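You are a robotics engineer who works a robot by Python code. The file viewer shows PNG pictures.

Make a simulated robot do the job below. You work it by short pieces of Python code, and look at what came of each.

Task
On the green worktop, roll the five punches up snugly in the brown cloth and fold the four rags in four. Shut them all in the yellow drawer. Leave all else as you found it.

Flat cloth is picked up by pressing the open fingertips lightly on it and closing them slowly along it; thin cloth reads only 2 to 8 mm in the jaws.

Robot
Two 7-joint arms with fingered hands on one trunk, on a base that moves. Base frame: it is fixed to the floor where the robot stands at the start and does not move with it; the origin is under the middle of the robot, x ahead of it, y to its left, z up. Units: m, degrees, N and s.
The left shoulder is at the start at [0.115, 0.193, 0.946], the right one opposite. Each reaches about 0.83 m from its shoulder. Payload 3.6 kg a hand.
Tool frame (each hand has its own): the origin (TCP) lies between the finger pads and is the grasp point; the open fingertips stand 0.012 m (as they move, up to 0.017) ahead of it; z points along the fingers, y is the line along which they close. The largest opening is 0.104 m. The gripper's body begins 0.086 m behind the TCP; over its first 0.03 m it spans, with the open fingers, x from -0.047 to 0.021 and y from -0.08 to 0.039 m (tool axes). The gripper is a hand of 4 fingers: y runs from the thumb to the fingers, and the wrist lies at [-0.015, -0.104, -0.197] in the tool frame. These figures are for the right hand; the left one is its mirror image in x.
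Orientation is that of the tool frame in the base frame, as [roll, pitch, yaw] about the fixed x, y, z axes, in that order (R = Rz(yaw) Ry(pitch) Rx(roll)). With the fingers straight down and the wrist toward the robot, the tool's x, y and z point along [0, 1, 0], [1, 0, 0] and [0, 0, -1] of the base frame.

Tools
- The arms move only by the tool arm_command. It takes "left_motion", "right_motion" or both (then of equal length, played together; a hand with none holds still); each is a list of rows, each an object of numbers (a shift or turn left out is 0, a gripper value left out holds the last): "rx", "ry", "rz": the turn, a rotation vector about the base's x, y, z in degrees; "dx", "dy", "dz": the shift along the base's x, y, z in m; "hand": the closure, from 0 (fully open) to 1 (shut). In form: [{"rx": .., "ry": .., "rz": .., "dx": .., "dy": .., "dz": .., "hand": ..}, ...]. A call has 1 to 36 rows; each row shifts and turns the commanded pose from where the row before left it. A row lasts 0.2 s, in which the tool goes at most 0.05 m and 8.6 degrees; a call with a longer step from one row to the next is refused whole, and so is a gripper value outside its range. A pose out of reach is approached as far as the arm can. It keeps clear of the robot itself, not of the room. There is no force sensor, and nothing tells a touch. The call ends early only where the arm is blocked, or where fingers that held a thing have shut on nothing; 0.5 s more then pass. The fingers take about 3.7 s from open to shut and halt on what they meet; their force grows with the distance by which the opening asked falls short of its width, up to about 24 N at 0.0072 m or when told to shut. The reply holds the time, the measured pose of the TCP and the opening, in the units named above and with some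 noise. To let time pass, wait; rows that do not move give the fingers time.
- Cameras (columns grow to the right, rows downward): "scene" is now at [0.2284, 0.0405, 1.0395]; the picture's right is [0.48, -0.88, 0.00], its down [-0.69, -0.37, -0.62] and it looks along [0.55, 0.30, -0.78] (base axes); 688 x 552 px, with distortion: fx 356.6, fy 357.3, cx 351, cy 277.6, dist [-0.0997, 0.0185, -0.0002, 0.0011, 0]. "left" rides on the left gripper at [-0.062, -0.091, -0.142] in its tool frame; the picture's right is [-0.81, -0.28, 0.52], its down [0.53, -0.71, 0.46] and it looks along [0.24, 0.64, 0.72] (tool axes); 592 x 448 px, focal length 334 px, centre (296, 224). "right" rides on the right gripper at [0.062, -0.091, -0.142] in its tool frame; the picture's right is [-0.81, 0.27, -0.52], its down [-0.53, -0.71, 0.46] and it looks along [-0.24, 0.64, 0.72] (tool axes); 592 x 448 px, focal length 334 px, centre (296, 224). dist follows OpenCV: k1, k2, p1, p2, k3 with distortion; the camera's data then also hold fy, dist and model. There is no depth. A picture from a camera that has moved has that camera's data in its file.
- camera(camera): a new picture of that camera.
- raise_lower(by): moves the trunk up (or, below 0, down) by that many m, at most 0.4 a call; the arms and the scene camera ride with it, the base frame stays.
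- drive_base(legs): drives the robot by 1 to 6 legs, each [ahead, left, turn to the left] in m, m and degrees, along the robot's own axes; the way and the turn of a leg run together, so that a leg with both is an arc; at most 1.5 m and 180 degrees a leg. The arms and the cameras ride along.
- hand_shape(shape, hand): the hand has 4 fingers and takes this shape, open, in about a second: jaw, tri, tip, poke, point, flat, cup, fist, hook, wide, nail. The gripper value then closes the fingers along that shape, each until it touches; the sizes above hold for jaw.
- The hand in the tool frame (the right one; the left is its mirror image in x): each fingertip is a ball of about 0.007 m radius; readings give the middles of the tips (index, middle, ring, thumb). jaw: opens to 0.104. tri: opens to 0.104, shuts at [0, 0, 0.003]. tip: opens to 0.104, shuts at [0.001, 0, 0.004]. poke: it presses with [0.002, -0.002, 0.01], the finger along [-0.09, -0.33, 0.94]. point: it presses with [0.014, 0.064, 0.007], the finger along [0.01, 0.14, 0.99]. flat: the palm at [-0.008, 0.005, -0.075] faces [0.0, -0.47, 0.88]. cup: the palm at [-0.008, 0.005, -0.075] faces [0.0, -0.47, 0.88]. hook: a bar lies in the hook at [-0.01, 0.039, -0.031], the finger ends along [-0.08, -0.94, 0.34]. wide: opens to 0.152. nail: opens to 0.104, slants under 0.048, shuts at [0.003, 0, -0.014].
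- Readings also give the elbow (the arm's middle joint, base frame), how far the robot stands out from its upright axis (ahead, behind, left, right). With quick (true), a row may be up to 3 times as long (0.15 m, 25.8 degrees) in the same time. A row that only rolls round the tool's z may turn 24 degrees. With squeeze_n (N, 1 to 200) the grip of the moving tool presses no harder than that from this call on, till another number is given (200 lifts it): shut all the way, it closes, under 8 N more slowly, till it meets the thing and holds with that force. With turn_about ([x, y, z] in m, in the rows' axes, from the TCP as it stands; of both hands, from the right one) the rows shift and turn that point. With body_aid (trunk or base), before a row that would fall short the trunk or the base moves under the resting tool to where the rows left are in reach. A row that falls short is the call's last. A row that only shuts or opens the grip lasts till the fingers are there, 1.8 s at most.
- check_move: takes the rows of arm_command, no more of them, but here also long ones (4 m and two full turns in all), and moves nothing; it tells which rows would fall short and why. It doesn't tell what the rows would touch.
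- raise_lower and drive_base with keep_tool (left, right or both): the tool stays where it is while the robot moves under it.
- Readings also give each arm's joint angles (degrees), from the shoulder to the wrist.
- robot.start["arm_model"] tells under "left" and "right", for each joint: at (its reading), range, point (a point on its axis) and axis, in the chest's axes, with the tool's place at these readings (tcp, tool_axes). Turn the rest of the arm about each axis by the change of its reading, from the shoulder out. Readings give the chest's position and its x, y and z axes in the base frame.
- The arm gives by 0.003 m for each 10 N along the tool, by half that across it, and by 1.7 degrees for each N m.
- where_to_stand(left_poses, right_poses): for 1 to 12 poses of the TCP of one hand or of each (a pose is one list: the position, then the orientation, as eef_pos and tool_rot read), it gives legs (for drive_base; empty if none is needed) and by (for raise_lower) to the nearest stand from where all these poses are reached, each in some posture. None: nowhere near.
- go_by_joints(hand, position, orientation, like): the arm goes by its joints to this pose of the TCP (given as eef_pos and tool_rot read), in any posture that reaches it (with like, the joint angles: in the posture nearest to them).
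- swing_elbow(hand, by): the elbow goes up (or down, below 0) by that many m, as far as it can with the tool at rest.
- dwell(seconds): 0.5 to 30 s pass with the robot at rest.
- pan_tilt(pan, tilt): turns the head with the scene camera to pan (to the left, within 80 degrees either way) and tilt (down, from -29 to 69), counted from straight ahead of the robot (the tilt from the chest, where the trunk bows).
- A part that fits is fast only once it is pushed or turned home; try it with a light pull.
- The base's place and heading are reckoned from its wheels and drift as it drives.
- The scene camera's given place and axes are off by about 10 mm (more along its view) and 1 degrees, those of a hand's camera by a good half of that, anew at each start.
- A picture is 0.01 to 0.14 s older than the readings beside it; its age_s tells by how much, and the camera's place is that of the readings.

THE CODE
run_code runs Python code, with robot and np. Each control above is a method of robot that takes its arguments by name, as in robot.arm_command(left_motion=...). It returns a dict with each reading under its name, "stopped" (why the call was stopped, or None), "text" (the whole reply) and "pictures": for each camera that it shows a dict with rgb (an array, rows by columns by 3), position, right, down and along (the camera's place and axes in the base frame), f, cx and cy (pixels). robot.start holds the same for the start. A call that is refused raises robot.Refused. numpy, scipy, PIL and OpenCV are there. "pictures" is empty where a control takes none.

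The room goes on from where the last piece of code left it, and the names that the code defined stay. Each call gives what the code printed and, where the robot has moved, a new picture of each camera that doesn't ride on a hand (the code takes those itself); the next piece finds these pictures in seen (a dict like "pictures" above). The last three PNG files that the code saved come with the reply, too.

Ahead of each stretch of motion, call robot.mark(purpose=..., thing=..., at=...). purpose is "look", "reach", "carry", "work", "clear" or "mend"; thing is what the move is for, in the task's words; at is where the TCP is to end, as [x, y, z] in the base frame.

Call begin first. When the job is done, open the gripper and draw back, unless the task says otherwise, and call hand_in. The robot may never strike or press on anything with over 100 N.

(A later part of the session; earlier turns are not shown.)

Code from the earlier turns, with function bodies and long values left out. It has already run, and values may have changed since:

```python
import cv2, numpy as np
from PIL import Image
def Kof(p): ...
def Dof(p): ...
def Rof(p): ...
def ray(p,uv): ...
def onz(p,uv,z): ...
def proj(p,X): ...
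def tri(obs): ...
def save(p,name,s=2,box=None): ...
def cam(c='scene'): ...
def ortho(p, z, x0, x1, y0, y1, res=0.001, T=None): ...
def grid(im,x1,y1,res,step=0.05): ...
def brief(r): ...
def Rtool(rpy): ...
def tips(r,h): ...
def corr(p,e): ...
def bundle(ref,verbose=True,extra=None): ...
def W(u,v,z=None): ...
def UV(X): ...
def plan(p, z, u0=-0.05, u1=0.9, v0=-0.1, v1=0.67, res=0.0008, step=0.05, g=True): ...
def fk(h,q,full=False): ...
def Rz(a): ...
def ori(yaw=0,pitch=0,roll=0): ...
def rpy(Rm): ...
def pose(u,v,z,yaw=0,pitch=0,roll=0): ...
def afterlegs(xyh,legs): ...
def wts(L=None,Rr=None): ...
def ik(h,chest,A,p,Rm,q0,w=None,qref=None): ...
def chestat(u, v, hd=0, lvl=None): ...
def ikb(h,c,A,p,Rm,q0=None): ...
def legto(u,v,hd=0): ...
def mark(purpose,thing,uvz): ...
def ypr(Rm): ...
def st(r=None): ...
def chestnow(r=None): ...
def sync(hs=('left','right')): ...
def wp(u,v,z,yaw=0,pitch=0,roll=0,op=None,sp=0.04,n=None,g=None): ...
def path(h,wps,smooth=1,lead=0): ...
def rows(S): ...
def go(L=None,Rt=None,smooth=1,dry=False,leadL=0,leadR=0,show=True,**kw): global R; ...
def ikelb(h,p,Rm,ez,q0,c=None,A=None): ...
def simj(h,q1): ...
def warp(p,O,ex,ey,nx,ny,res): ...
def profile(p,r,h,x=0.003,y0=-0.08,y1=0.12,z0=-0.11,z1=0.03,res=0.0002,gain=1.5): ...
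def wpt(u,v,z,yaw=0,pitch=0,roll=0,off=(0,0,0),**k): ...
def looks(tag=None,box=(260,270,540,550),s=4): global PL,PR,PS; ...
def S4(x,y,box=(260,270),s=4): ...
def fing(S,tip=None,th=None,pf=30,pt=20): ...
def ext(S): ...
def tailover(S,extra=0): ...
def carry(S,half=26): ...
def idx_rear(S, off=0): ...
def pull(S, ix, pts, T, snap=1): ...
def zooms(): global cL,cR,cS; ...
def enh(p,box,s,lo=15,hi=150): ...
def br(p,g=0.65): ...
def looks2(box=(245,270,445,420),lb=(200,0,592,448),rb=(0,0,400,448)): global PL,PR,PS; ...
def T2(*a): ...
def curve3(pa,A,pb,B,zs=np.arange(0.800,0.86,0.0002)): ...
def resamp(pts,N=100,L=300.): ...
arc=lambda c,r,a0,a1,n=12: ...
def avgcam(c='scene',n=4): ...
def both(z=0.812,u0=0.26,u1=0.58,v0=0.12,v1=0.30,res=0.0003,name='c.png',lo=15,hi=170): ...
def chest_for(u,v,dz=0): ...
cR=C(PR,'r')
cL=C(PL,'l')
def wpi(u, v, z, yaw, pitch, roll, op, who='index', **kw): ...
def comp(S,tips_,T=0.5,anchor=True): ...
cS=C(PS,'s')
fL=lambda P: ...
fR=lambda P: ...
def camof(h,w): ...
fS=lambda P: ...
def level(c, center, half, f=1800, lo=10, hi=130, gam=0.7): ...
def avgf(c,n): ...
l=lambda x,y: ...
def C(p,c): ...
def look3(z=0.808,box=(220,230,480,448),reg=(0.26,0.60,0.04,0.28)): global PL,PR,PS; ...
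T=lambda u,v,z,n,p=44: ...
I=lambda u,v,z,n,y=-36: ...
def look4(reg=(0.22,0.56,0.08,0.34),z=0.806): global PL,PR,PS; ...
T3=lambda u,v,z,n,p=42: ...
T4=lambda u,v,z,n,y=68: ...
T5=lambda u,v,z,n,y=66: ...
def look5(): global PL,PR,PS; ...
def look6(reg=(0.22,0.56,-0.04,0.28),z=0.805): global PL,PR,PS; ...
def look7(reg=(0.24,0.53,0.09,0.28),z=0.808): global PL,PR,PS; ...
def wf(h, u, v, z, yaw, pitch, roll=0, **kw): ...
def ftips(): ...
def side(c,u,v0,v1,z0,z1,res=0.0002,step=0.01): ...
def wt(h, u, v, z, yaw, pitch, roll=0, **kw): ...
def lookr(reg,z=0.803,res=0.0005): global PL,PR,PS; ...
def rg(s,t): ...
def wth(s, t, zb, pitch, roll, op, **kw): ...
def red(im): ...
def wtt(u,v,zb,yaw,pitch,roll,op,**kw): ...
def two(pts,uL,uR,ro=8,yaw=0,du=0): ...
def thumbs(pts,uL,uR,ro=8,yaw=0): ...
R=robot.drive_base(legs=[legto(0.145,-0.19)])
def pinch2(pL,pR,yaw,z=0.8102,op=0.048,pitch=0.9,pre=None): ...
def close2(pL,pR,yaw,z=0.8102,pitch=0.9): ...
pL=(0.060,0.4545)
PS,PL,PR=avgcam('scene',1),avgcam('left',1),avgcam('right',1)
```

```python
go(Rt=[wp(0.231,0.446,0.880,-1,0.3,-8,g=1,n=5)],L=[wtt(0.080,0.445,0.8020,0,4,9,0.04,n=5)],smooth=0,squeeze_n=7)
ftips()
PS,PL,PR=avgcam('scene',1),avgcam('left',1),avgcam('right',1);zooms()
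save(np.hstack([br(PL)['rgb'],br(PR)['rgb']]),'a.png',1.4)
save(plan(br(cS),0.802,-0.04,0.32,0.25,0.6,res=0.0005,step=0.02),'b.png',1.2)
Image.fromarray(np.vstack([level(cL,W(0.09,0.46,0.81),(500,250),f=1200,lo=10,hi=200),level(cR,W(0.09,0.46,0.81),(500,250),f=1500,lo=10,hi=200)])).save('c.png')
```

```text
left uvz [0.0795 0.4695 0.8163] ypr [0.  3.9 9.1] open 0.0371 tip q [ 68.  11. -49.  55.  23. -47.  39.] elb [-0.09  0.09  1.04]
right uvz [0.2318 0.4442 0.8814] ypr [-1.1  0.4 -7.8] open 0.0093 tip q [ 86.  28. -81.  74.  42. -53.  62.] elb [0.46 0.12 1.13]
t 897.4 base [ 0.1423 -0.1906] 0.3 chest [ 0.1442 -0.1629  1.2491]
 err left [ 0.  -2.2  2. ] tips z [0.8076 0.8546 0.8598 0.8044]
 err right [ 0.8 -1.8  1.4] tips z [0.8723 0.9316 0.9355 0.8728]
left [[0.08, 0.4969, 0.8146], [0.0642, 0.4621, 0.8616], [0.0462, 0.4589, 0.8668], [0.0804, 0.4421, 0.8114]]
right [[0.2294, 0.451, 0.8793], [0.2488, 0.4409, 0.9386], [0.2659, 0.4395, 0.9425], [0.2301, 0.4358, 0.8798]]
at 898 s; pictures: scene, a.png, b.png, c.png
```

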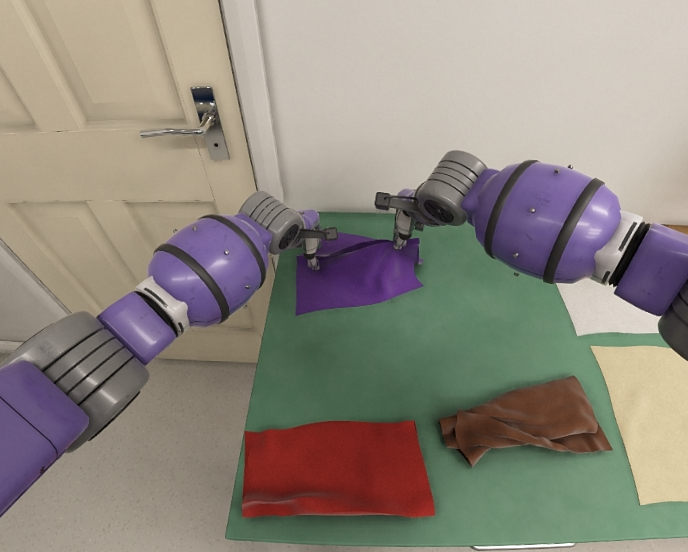

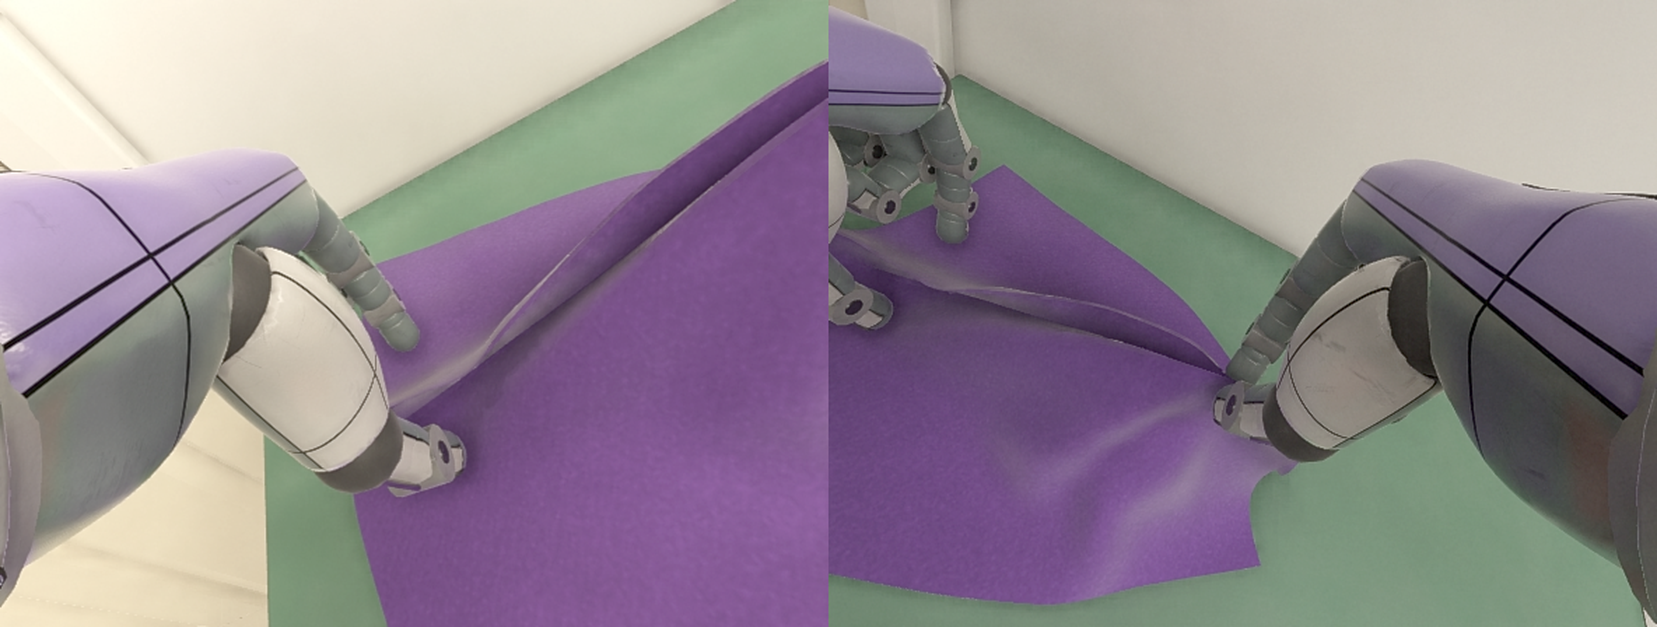

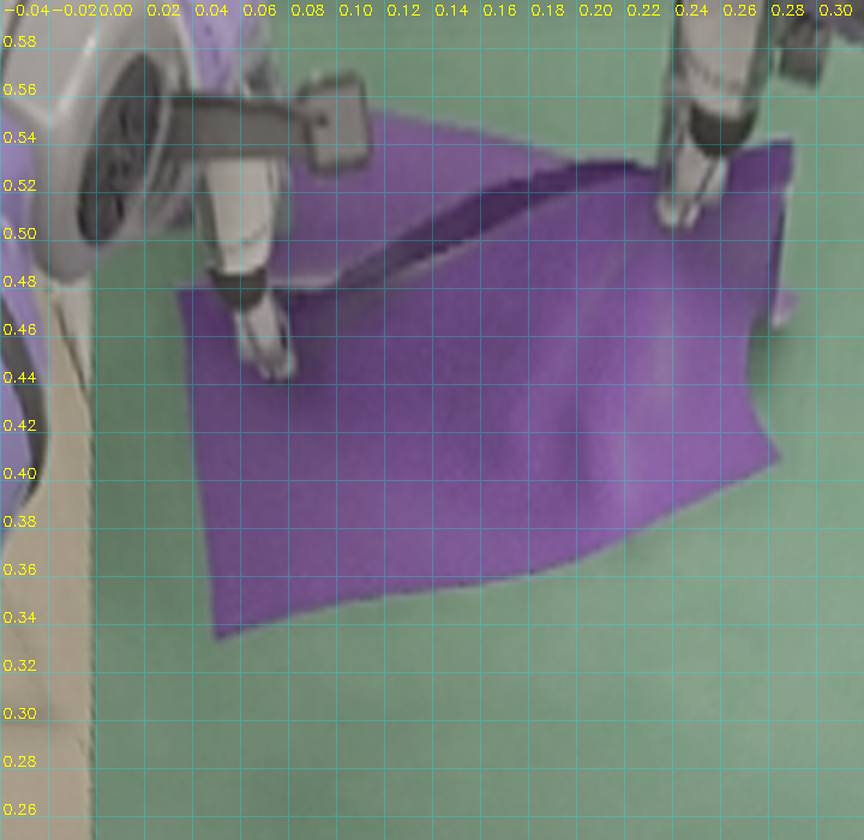

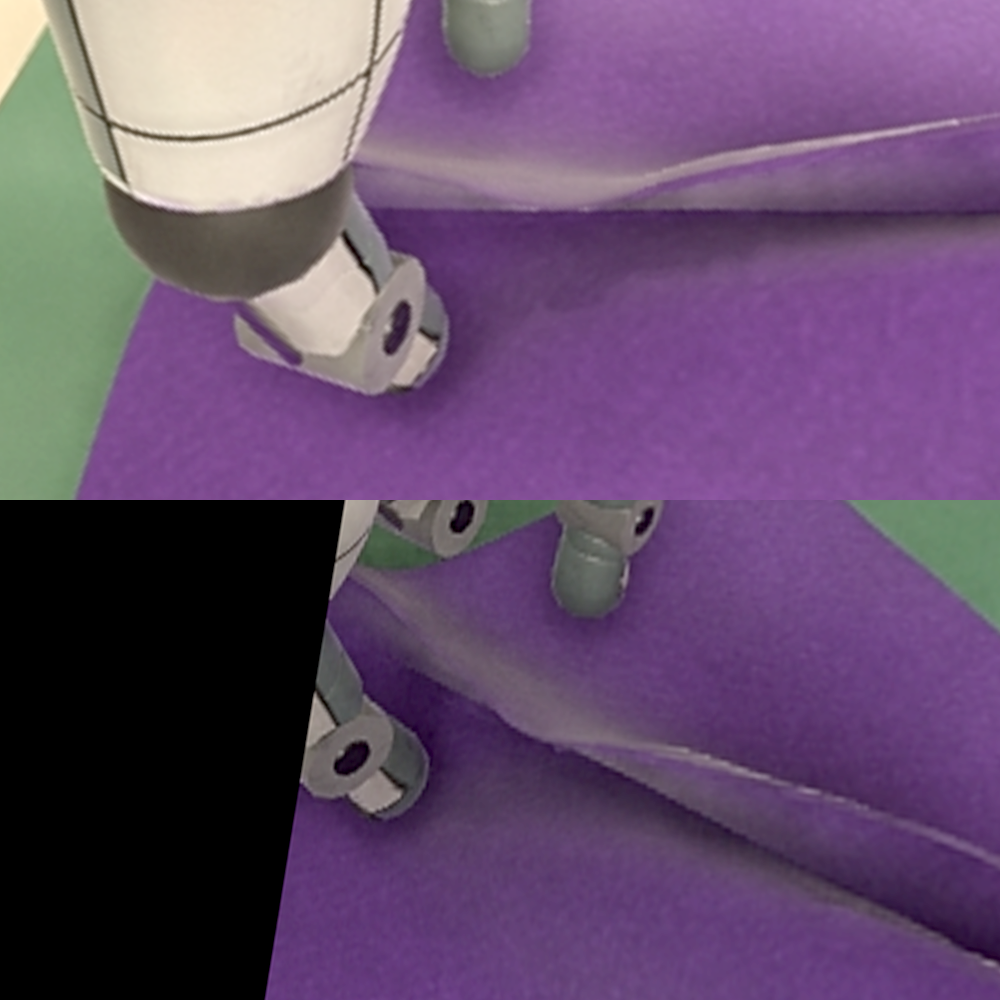

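```python
go(L=[wtt(0.080,0.442,0.7988,0,3.5,9,0.04,n=2),wtt(0.080,0.455,0.7988,0,3.5,9,0.032,n=4),wp(0.080,0.4625,0.8098,0,2.5,9,g=1,n=7),wp(0.080,0.4625,0.8105,0,2.5,9,g=1,n=2)],smooth=0,squeeze_n=7)
ftips()
PS,PL,PR=avgcam('scene',1),avgcam('left',1),avgcam('right',1);zooms()
save(np.hstack([br(PL)['rgb'],br(PR)['rgb']]),'a.png',1.4)
save(plan(br(cS),0.802,-0.04,0.32,0.25,0.6,res=0.0005,step=0.02),'b.png',1.2)
```

```text
left uvz [0.0809 0.4608 0.814 ] ypr [-0.1  2.6  9.1] open 0.0 tip q [ 67.  12. -49.  57.  24. -49.  39.] elb [-0.09  0.09  1.04]
right uvz [0.2316 0.444  0.8816] ypr [-1.1  0.4 -7.8] open 0.0093 tip q [ 86.  28. -81.  74.  42. -53.  62.] elb [0.46 0.12 1.13]
t 901.0 base [ 0.1423 -0.1906] 0.3 chest [ 0.1442 -0.1631  1.2491]
 err left [ 0.9 -1.7  3.5] tips z [0.8038 0.8537 0.859  0.8026]
left [[0.0835, 0.4649, 0.8108], [0.064, 0.456, 0.8607], [0.0471, 0.4517, 0.866], [0.0811, 0.4524, 0.8096]]
right [[0.2292, 0.4507, 0.8795], [0.2485, 0.4407, 0.9388], [0.2656, 0.4392, 0.9427], [0.2298, 0.4355, 0.88]]
at 901 s; pictures: scene, a.png, b.png
```

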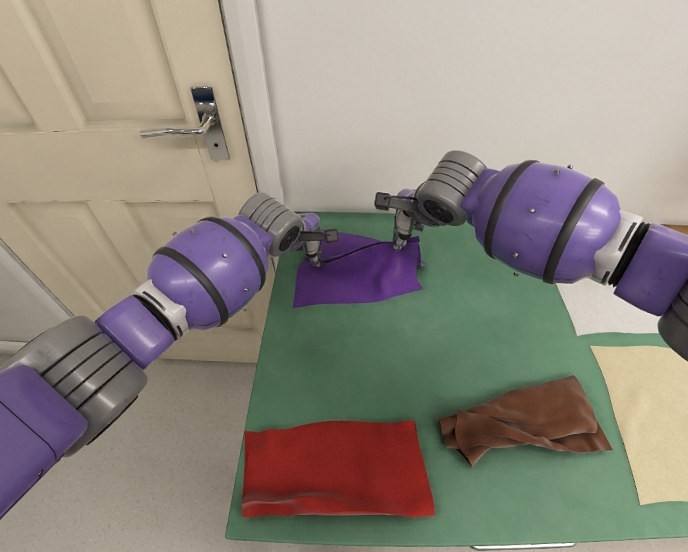

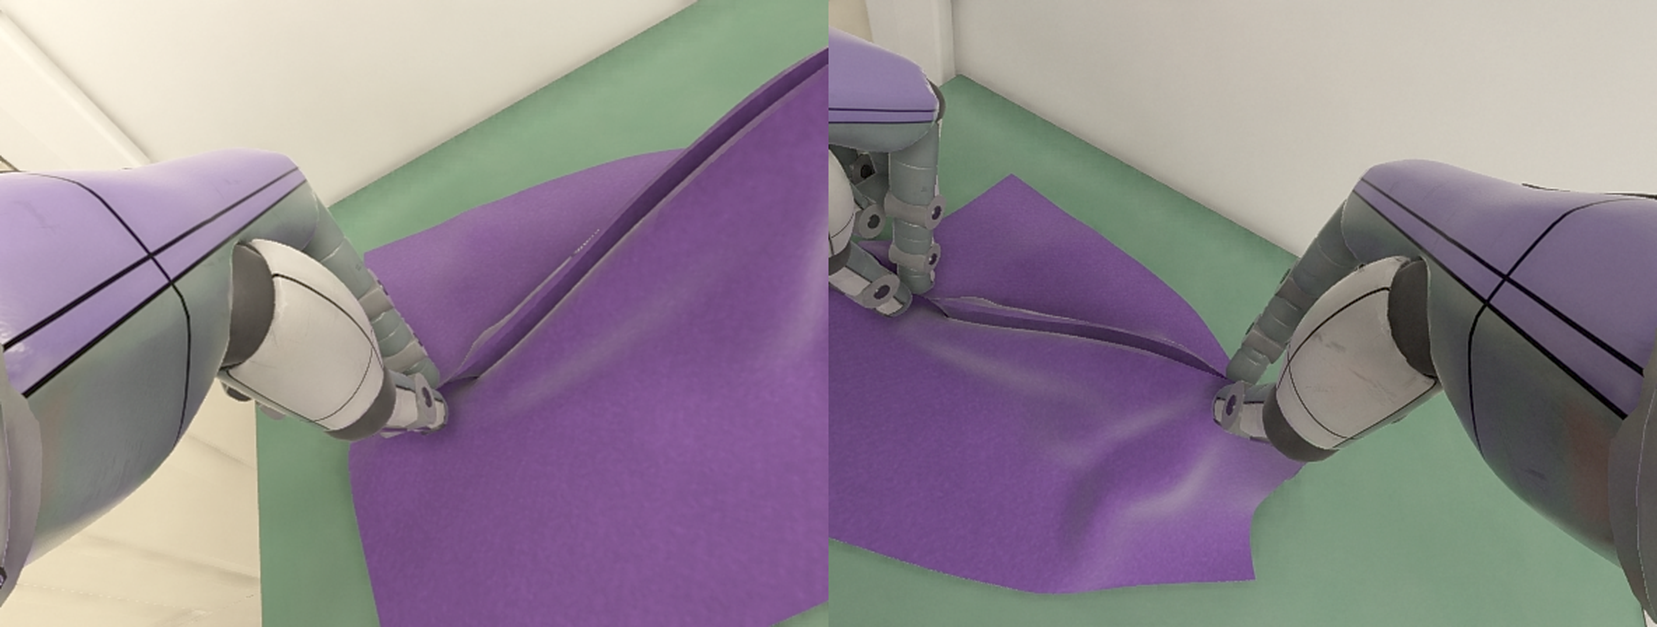

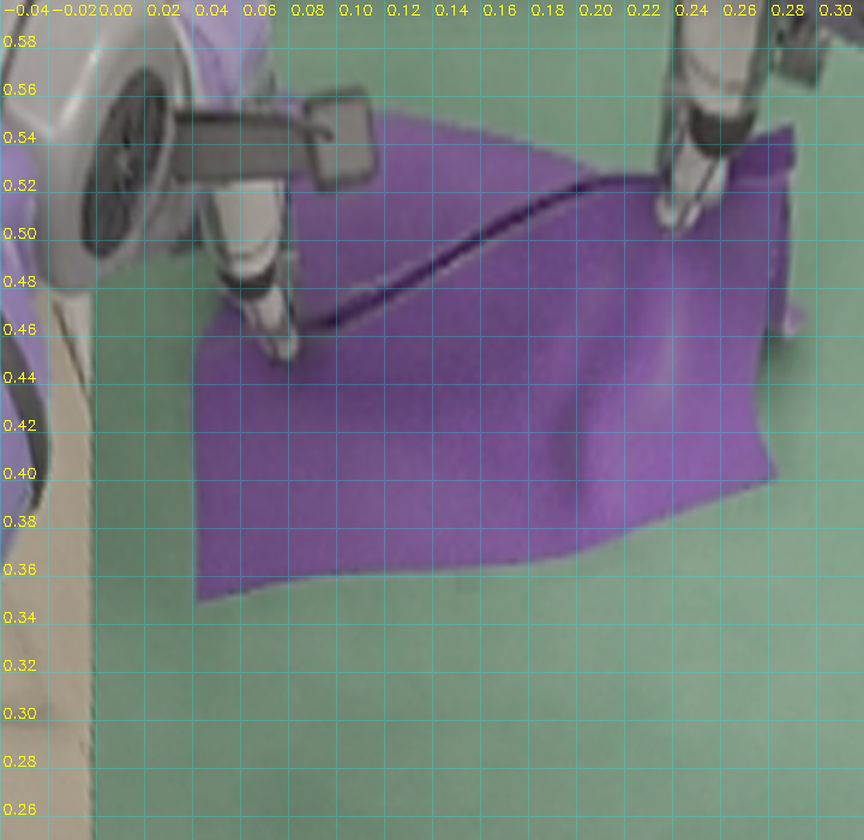

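```python
PL,PR=avgcam('left',3),avgcam('right',3);zooms()
print(R['left_fingertips'],R['text'][-600:])
Image.fromarray(np.vstack([level(cL,W(0.085,0.46,0.812),(500,280),f=2200,lo=5,hi=170),level(cR,W(0.085,0.46,0.812),(500,280),f=2600,lo=5,hi=170)])).save('c.png')
```

```text
[[-0.002, 0.004, 0.0037], [0.0093, -0.0027, -0.049], [0.0251, -0.0068, -0.057], [0.0005, -0.0086, 0.004]] 3
right_shape: tip
right_fingertips: [[0.0022, 0.0067, 0.0025], [-0.0091, -0.0026, -0.059], [-0.0255, -0.0037, -0.0652], [0.0014, -0.0085, 0.0017]]
right_joint angles: [86.1, 28.3, -81.0, 74.5, 42.1, -53.1, 61.5]
right_elbow: [0.789, 0.244, 1.127]
left joints allow a turn about the tool's z of: [30.0, -50.0]
trunk travel left (down, up): [-0.469, 0.068]
robot x, y, heading: [0.5775, -0.1468, 107.0]
stands out: [0.7, 0.26, 0.31, 0.39]
chest position: [0.5714, -0.1199, 1.2491]
chest axes: [[-0.2756, 0.8944, -0.3522], [-0.9557, -0.2945, 0.0], [-0.1037, 0.3366, 0.9359]]
head pan, tilt: [0.0, 50.0]
at 901 s; pictures: c.png
```

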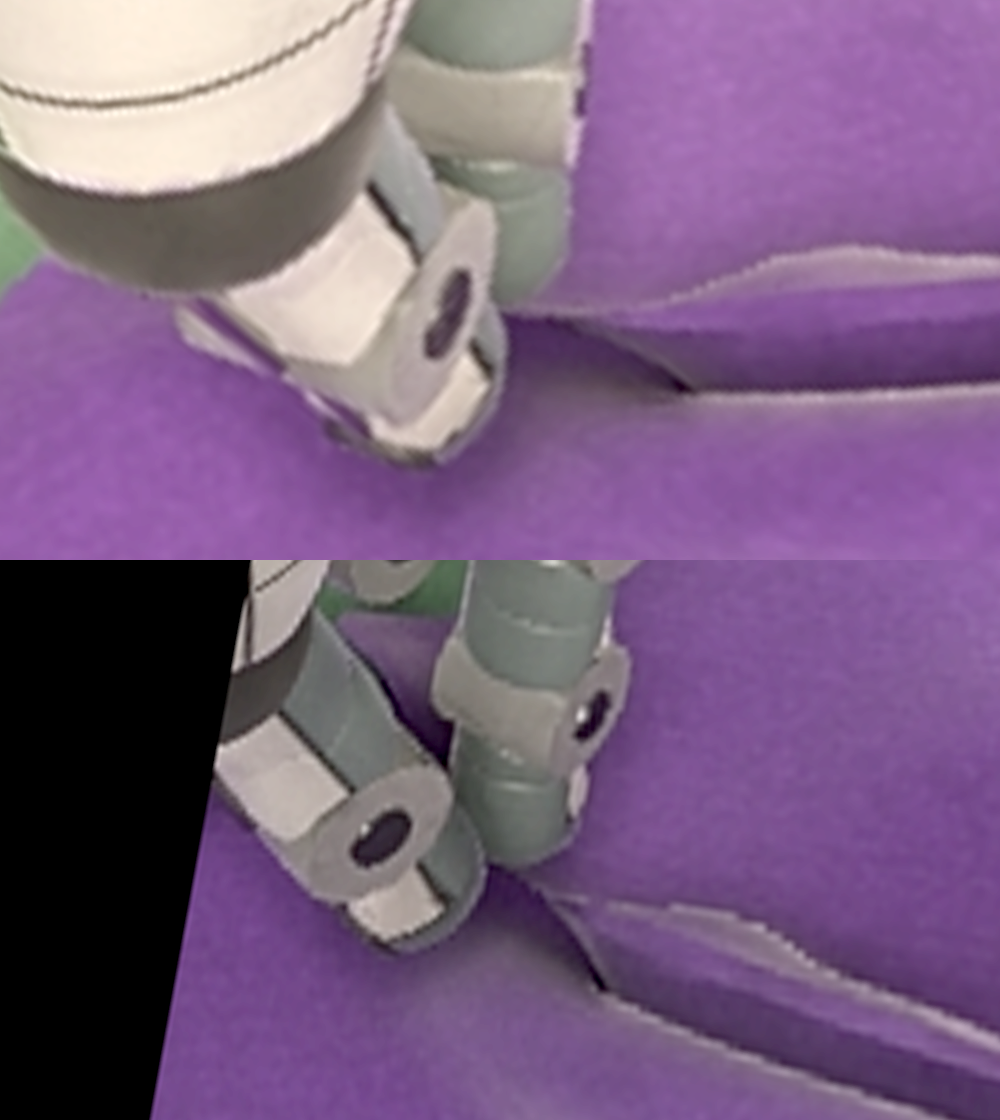

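```python
mark('mend','purple rag',(0.078,0.46,0.811))
go(L=[wp(0.080,0.4625,0.824,0,1,8,op=0.012,n=2),wp(0.078,0.462,0.824,0,0.4,8,op=0.034,n=6),wp(0.078,0.462,0.8085,0,0.4,8,n=3),wp(0.078,0.462,0.8085,0,0.4,8,n=1)],
   Rt=[wp(0.234,0.447,0.872,-1,0.3,-8,g=1,n=2),wp(0.250,0.452,0.819,-1,0.3,-8,g=1,n=7)],smooth=0,squeeze_n=7)
ftips()
PS0=avgcam('scene',1)
go(L=[wp(0.078,0.458,0.8085,0,0.4,8,op=0.088,n=12),wp(0.078,0.458,0.8085,0,0.4,8,n=1)],smooth=0,squeeze_n=7)
ftips()
PS,PL,PR=avgcam('scene',1),avgcam('left',1),avgcam('right',1);zooms()
save(np.hstack([br(PL)['rgb'],br(PR)['rgb']]),'a.png',1.4)
save(np.hstack([plan(br(c),0.802,-0.02,0.32,0.28,0.6,res=0.0005,step=0.02) for c in (C(PS0,'s'),cS)]),'b.png',1.2)
```

```text
left uvz [0.0783 0.4597 0.8125] ypr [-0.1  0.5  7.9] open 0.0357 tip q [ 68.  11. -49.  55.  25. -51.  38.] elb [-0.09  0.1   1.05]
right uvz [0.2507 0.4496 0.8209] ypr [-1.1  0.4 -7.8] open 0.0093 tip q [ 81.  26. -81.  64.  41. -44.  58.] elb [0.45 0.11 1.1 ]
t 903.9 base [ 0.1423 -0.1906] 0.3 chest [ 0.1441 -0.1634  1.2492]
 err left [ 0.3 -2.3  4. ] tips z [0.8021 0.8514 0.8572 0.8022]
 err right [ 0.7 -2.4  1.9] tips z [0.8118 0.8711 0.875  0.8123]
left [[0.0794, 0.4838, 0.8091], [0.0627, 0.4552, 0.8584], [0.0458, 0.4525, 0.8642], [0.0787, 0.4343, 0.8092]]
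right [[0.2483, 0.4564, 0.8188], [0.2677, 0.4463, 0.8781], [0.2847, 0.4449, 0.882], [0.2489, 0.4412, 0.8193]]
left uvz [0.0785 0.4563 0.8129] ypr [-0.   0.6  8. ] open 0.0893 tip q [ 67.  11. -49.  56.  24. -51.  38.] elb [-0.09  0.09  1.04]
right uvz [0.2509 0.4498 0.8209] ypr [-1.1  0.4 -7.8] open 0.0093 tip q [ 81.  26. -81.  64.  41. -44.  58.] elb [0.45 0.11 1.1 ]
t 907.6 base [ 0.1423 -0.1906] 0.3 chest [ 0.1442 -0.1634  1.2492]
 err left [ 0.5 -1.7  4.4] tips z [0.8003 0.8535 0.8602 0.8017]
left [[0.08, 0.4999, 0.8073], [0.0627, 0.4516, 0.8605], [0.0459, 0.4486, 0.8672], [0.0792, 0.4085, 0.8087]]
right [[0.2485, 0.4565, 0.8188], [0.2679, 0.4464, 0.8781], [0.285, 0.445, 0.882], [0.2492, 0.4413, 0.8193]]
at 908 s; pictures: scene, a.png, b.png
```

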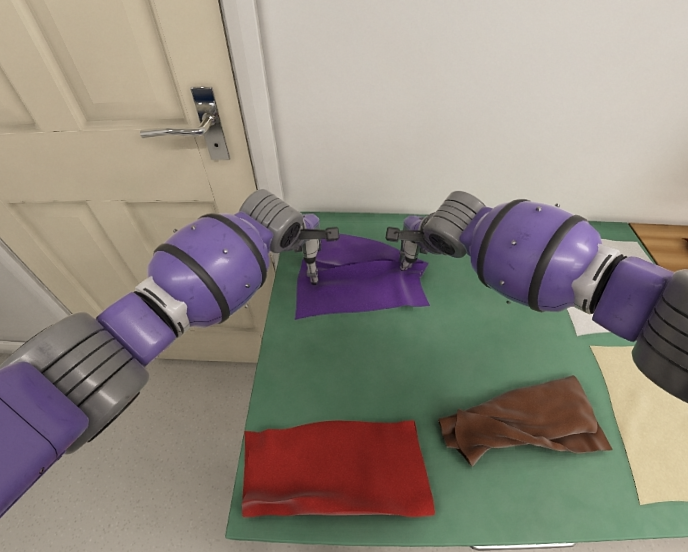

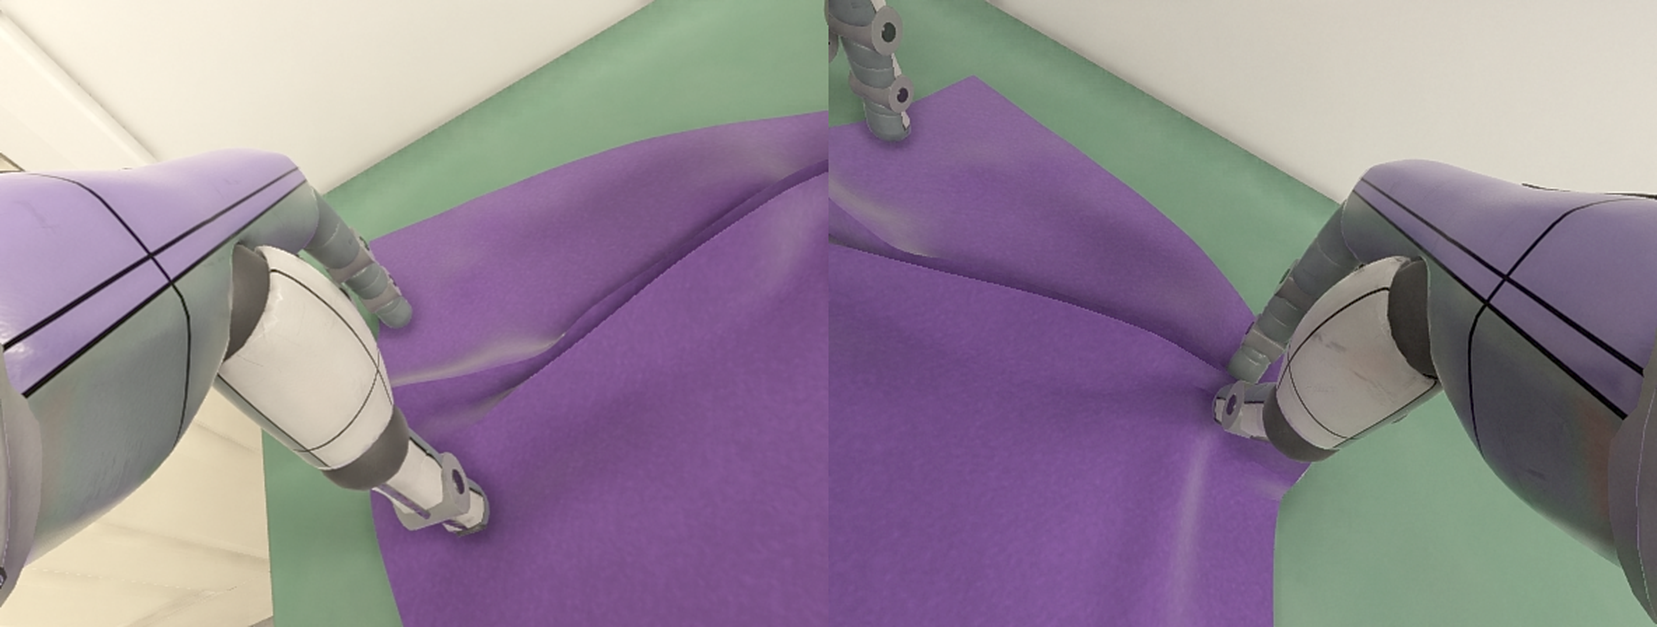

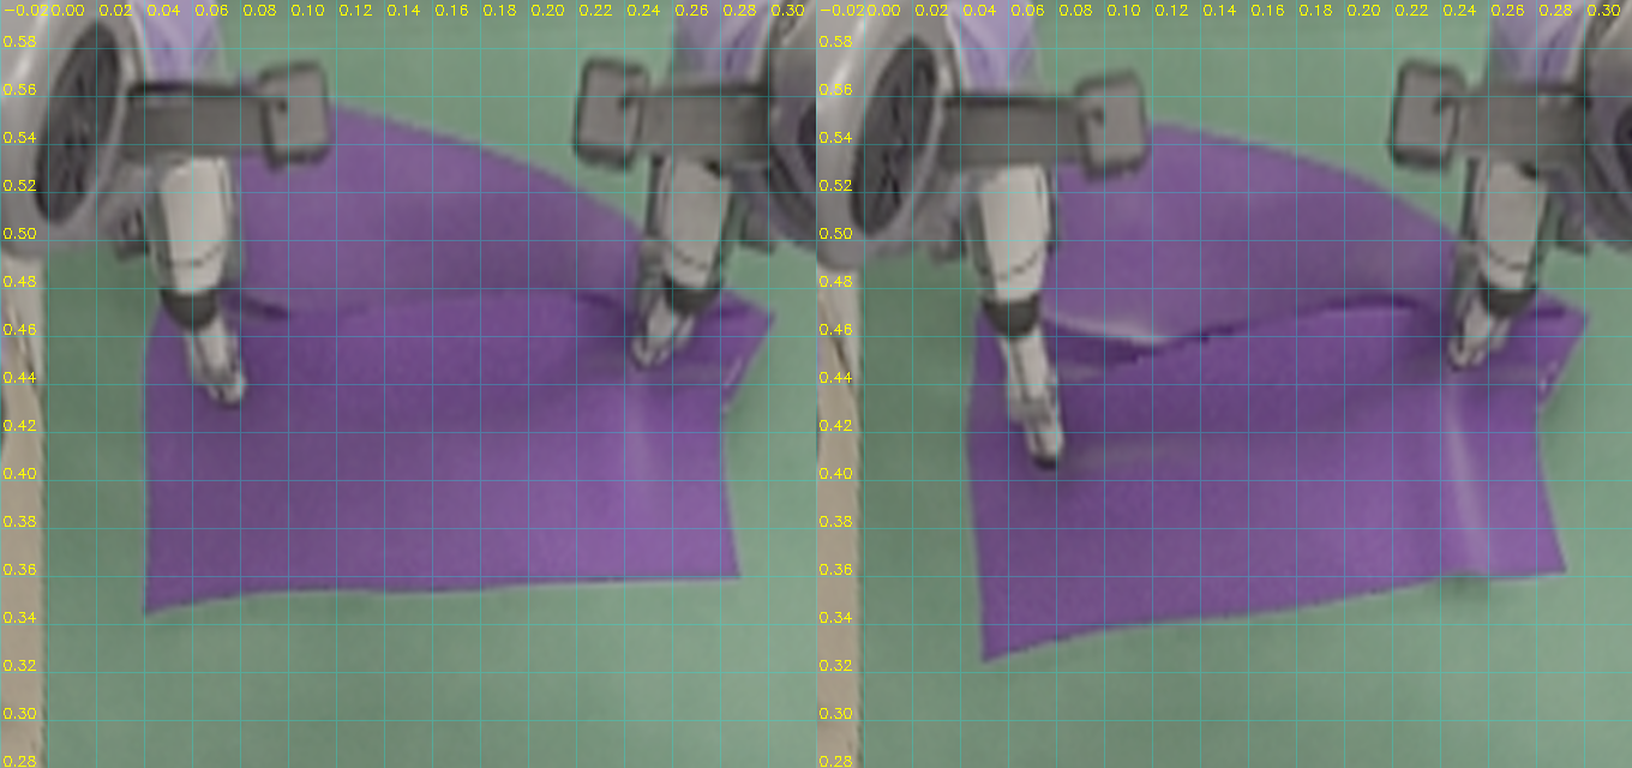

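```python
pL=(0.080,0.4515)
go(L=[wp(0.078,0.458,0.822,0,0.3,8,n=2),wp(*pL,0.824,0,0.2,8,op=0.05,n=6),wp(*pL,0.822,0,0.2,8,op=0.044,n=2),wp(*pL,0.8092,0,0.2,8,n=3),wp(*pL,0.8092,0,0.2,8,n=1)],smooth=0,squeeze_n=7)
ftips()
PS0,PL0=avgcam('scene',1),avgcam('left',1)
go(L=[wp(*pL,0.8082,0,0.2,8,g=1,n=10),wp(*pL,0.8095,0,0.2,8,g=1,n=2)],smooth=0,squeeze_n=7)
ftips();print(R['left_fingertips'])
PS,PL,PR=avgcam('scene',1),avgcam('left',1),avgcam('right',1);zooms()
save(np.hstack([br(PL0)['rgb'],br(PL)['rgb']]),'a.png',1.4)
save(np.hstack([plan(br(c),0.802,-0.02,0.32,0.28,0.6,res=0.0005,step=0.02) for c in (C(PS0,'s'),cS)]),'b.png',1.2)
```

```text
left uvz [0.0807 0.4498 0.8126] ypr [-0.1  0.5  8. ] open 0.0441 tip q [ 66.  12. -48.  59.  23. -52.  39.] elb [-0.09  0.09  1.04]
right uvz [0.2505 0.4498 0.8204] ypr [-1.1  0.4 -7.8] open 0.0093 tip q [ 81.  26. -81.  64.  40. -44.  58.] elb [0.44 0.12 1.1 ]
t 911.1 base [ 0.1423 -0.1906] 0.3 chest [ 0.1442 -0.1632  1.2492]
 err left [ 0.7 -1.7  3.4] tips z [0.8019 0.8508 0.8562 0.8024]
left [[0.0807, 0.4788, 0.8089], [0.0653, 0.4454, 0.8578], [0.0489, 0.4424, 0.8632], [0.0811, 0.4191, 0.8094]]
right [[0.2481, 0.4565, 0.8183], [0.2675, 0.4465, 0.8776], [0.2846, 0.445, 0.8815], [0.2488, 0.4413, 0.8188]]
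left uvz [0.0805 0.4495 0.8109] ypr [-0.   0.5  7.9] open 0.0148 tip q [ 66.  12. -48.  59.  23. -52.  39.] elb [-0.09  0.09  1.04]
right uvz [0.2505 0.45   0.8204] ypr [-1.1  0.4 -7.8] open 0.0093 tip q [ 81.  26. -81.  64.  40. -44.  58.] elb [0.44 0.12 1.1 ]
t 913.9 base [ 0.1423 -0.1906] 0.3 chest [ 0.1442 -0.1629  1.2491]
 err left [ 0.5 -2.   1.4] tips z [0.8026 0.8617 0.8647 0.8032]
left [[0.0835, 0.4559, 0.8096], [0.0648, 0.4465, 0.8687], [0.0472, 0.4441, 0.8717], [0.0811, 0.4402, 0.8102]]
right [[0.2481, 0.4568, 0.8183], [0.2675, 0.4467, 0.8776], [0.2845, 0.4452, 0.8815], [0.2487, 0.4415, 0.8188]]
[[-0.0028, 0.0064, 0.0018], [0.0076, -0.0025, -0.0594], [0.0246, -0.0049, -0.0648], [-0.0005, -0.0093, 0.0007]]
at 914 s; pictures: scene, a.png, b.png
```

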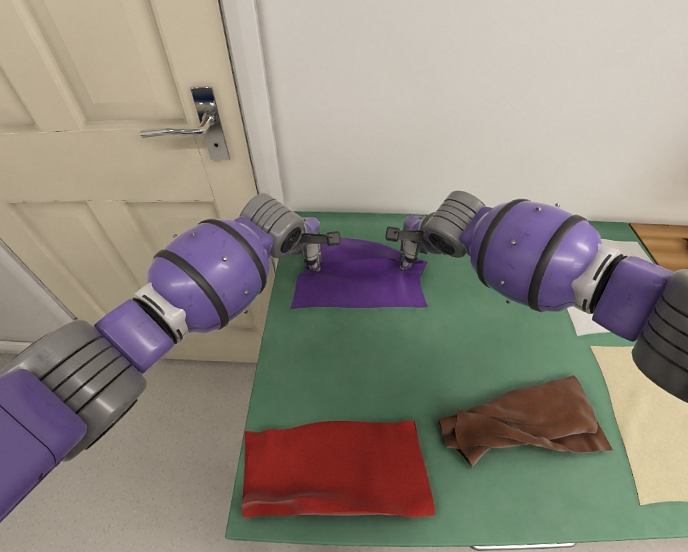

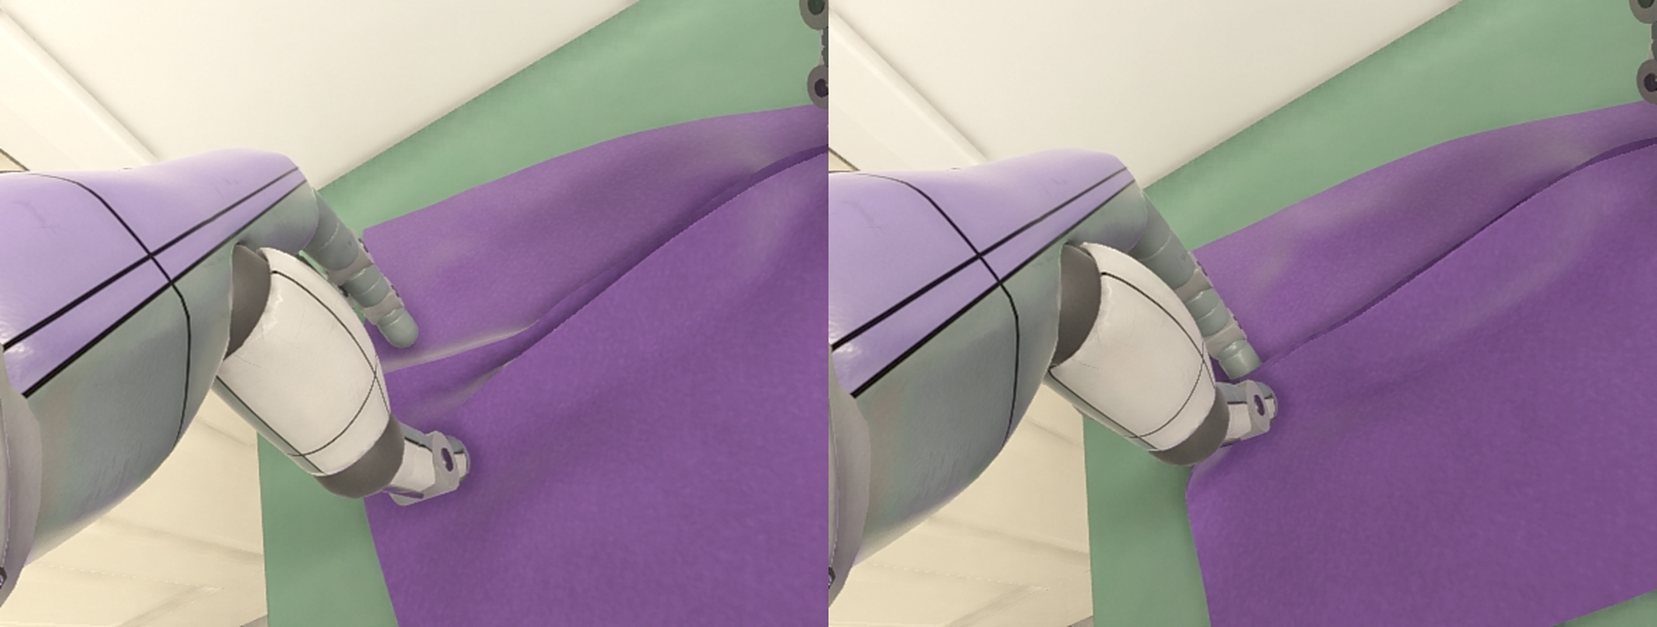

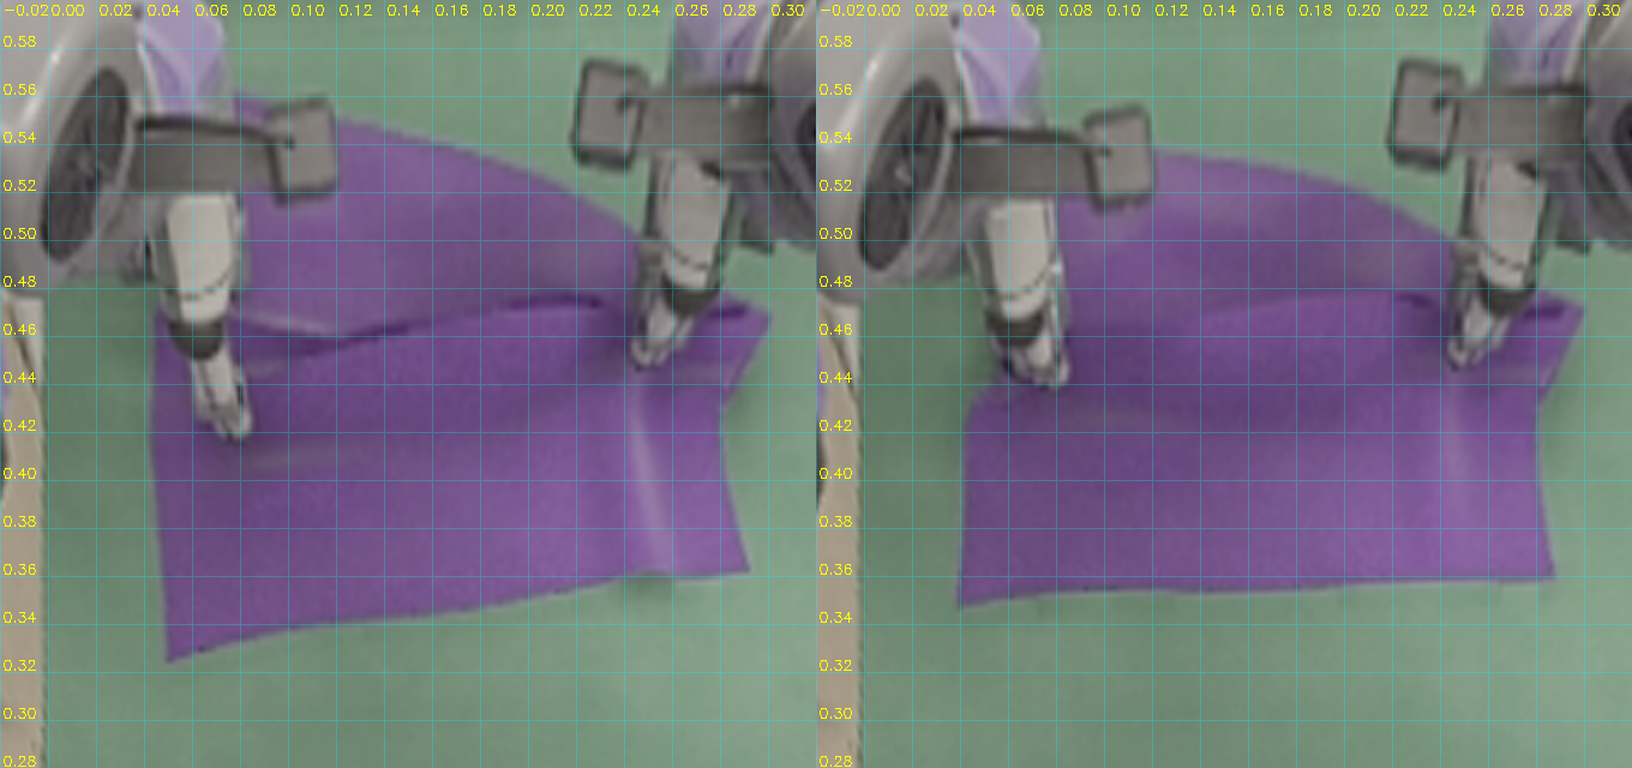

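```python
mark('work','purple rag',(0.227,0.225,0.82))
go(L=[wp(0.080,0.451,0.835,0,1,8,n=2),wp(0.072,0.445,0.892,0,4,8,n=3),wp(0.062,0.42,0.922,0,8,8,n=2)],
   Rt=[wp(0.251,0.451,0.84,-1,1,-8,n=2),wp(0.243,0.445,0.892,0,4,-8,n=3),wp(0.233,0.42,0.922,0,8,-8,n=2)],squeeze_n=7)
PS,PL,PR=avgcam('scene',1),avgcam('left',1),avgcam('right',1);zooms()
save(np.hstack([br(PL)['rgb'],br(PR)['rgb']]),'a.png',1.4)
save(br(PS),'c.png',4,(230,170,480,370))
```

```text
left uvz [0.0619 0.4183 0.9232] ypr [0.2 7.9 7.8] open 0.0148 tip q [ 64.  24. -46.  91.  20. -68.  47.] elb [-0.16  0.07  1.04]
right uvz [0.2337 0.418  0.9233] ypr [-0.1  8.  -7.8] open 0.0093 tip q [ 84.  36. -79.  93.  31. -58.  70.] elb [0.5  0.1  1.13]
t 915.9 base [ 0.1423 -0.1906] 0.3 chest [ 0.1442 -0.1625  1.249 ]
 err left [-0.1 -1.7  1.2] tips z [0.9157 0.9731 0.9758 0.9143]
 err right [ 0.7 -2.   1.3] tips z [0.9151 0.9726 0.9763 0.9136]
at 918 s; pictures: scene, a.png, c.png
```

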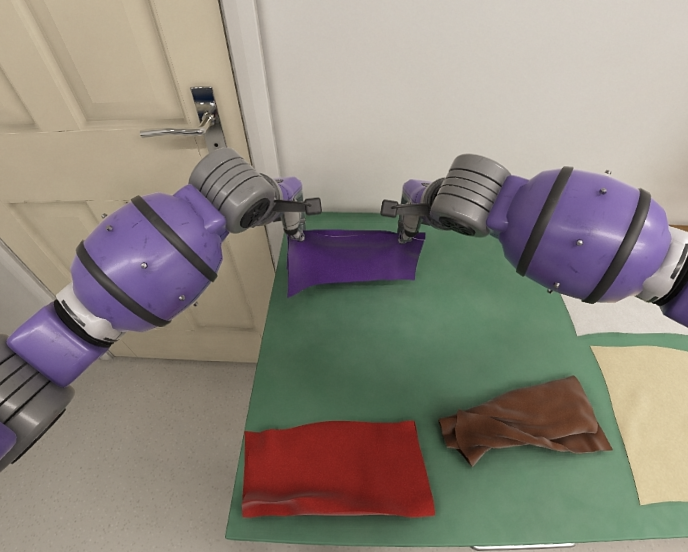

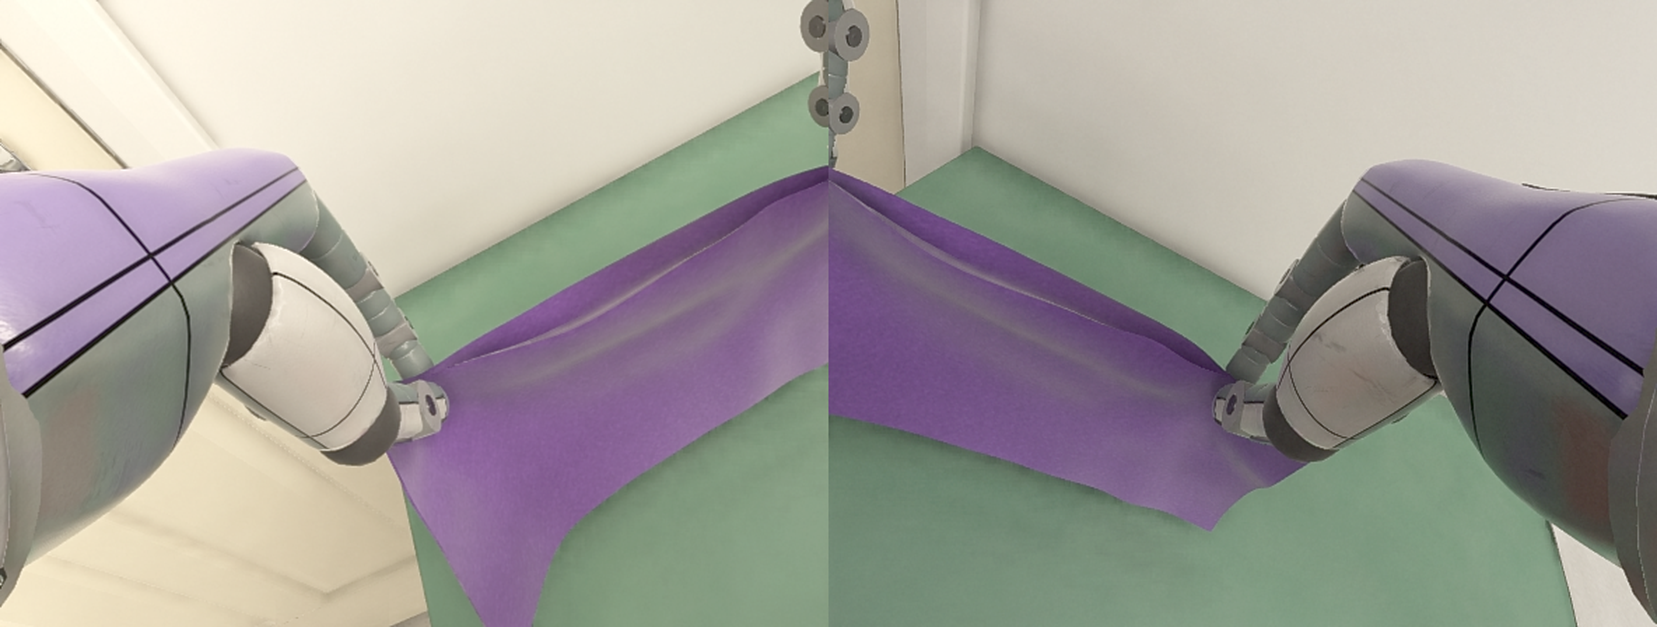

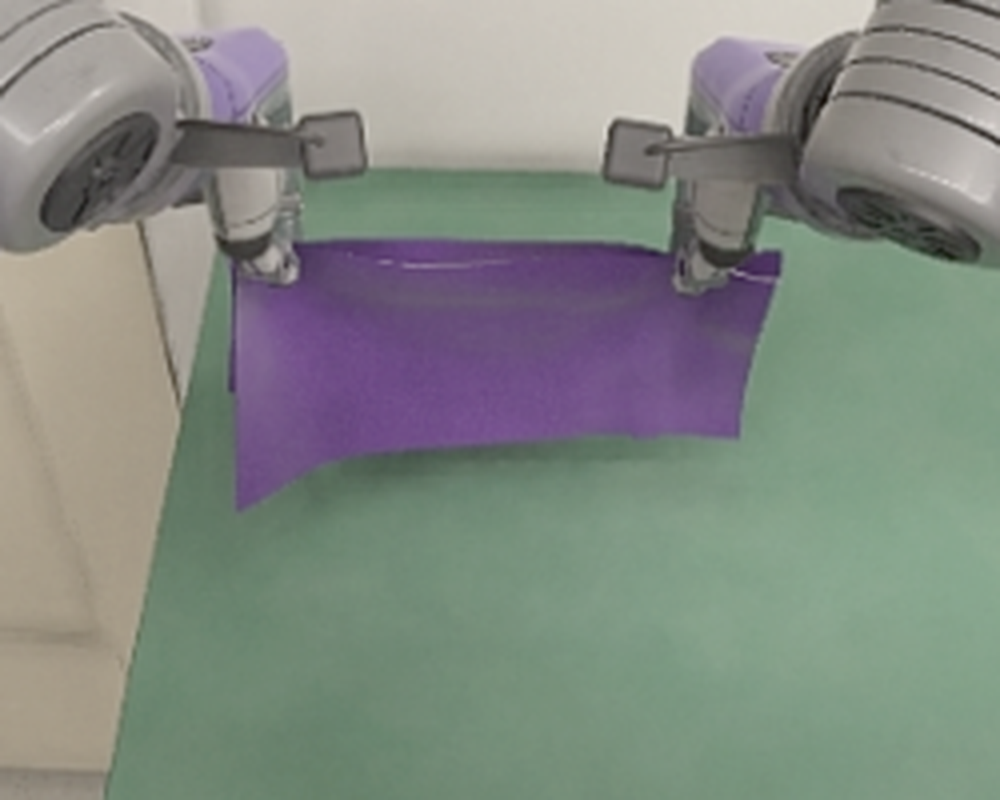

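```python
go(**two([(0.395,0.912,24,3,0.003),(0.35,0.888,32,3),(0.30,0.868,33,3),(0.255,0.84,33,3),(0.225,0.822,33,2),(0.215,0.8185,33,2)],0.055,0.226),squeeze_n=7)
ftips()
lookr((-0.04,0.32,0.1,0.42),0.804)
```

```text
left uvz [0.0549 0.2127 0.8206] ypr [ 0.2 33.1  8.2] open 0.0148 tip q [ 12.  34. -46. 117. -50. -46.  83.] elb [-0.2  -0.17  0.97]
right uvz [0.2267 0.2129 0.8195] ypr [-0.1 32.8 -8. ] open 0.0093 tip q [ 47.  45. -88. 117. -46. -71. 107.] elb [ 0.54 -0.03  1.02]
t 921.6 base [ 0.1423 -0.1906] 0.3 chest [ 0.1441 -0.163   1.249 ]
 err left [-0.1 -2.3  2.1] tips z [0.8159 0.8606 0.8617 0.808 ]
 err right [ 0.7 -2.1  1. ] tips z [0.8143 0.8591 0.8618 0.8066]
left [[0.0579, 0.2188, 0.8229], [0.039, 0.179, 0.8676], [0.0214, 0.1753, 0.8687], [0.0556, 0.2052, 0.815]]
right [[0.2241, 0.2198, 0.8213], [0.2438, 0.1797, 0.8661], [0.2609, 0.1767, 0.8688], [0.225, 0.2066, 0.8136]]
at 922 s; pictures: scene, a.png, b.png, c.png
```

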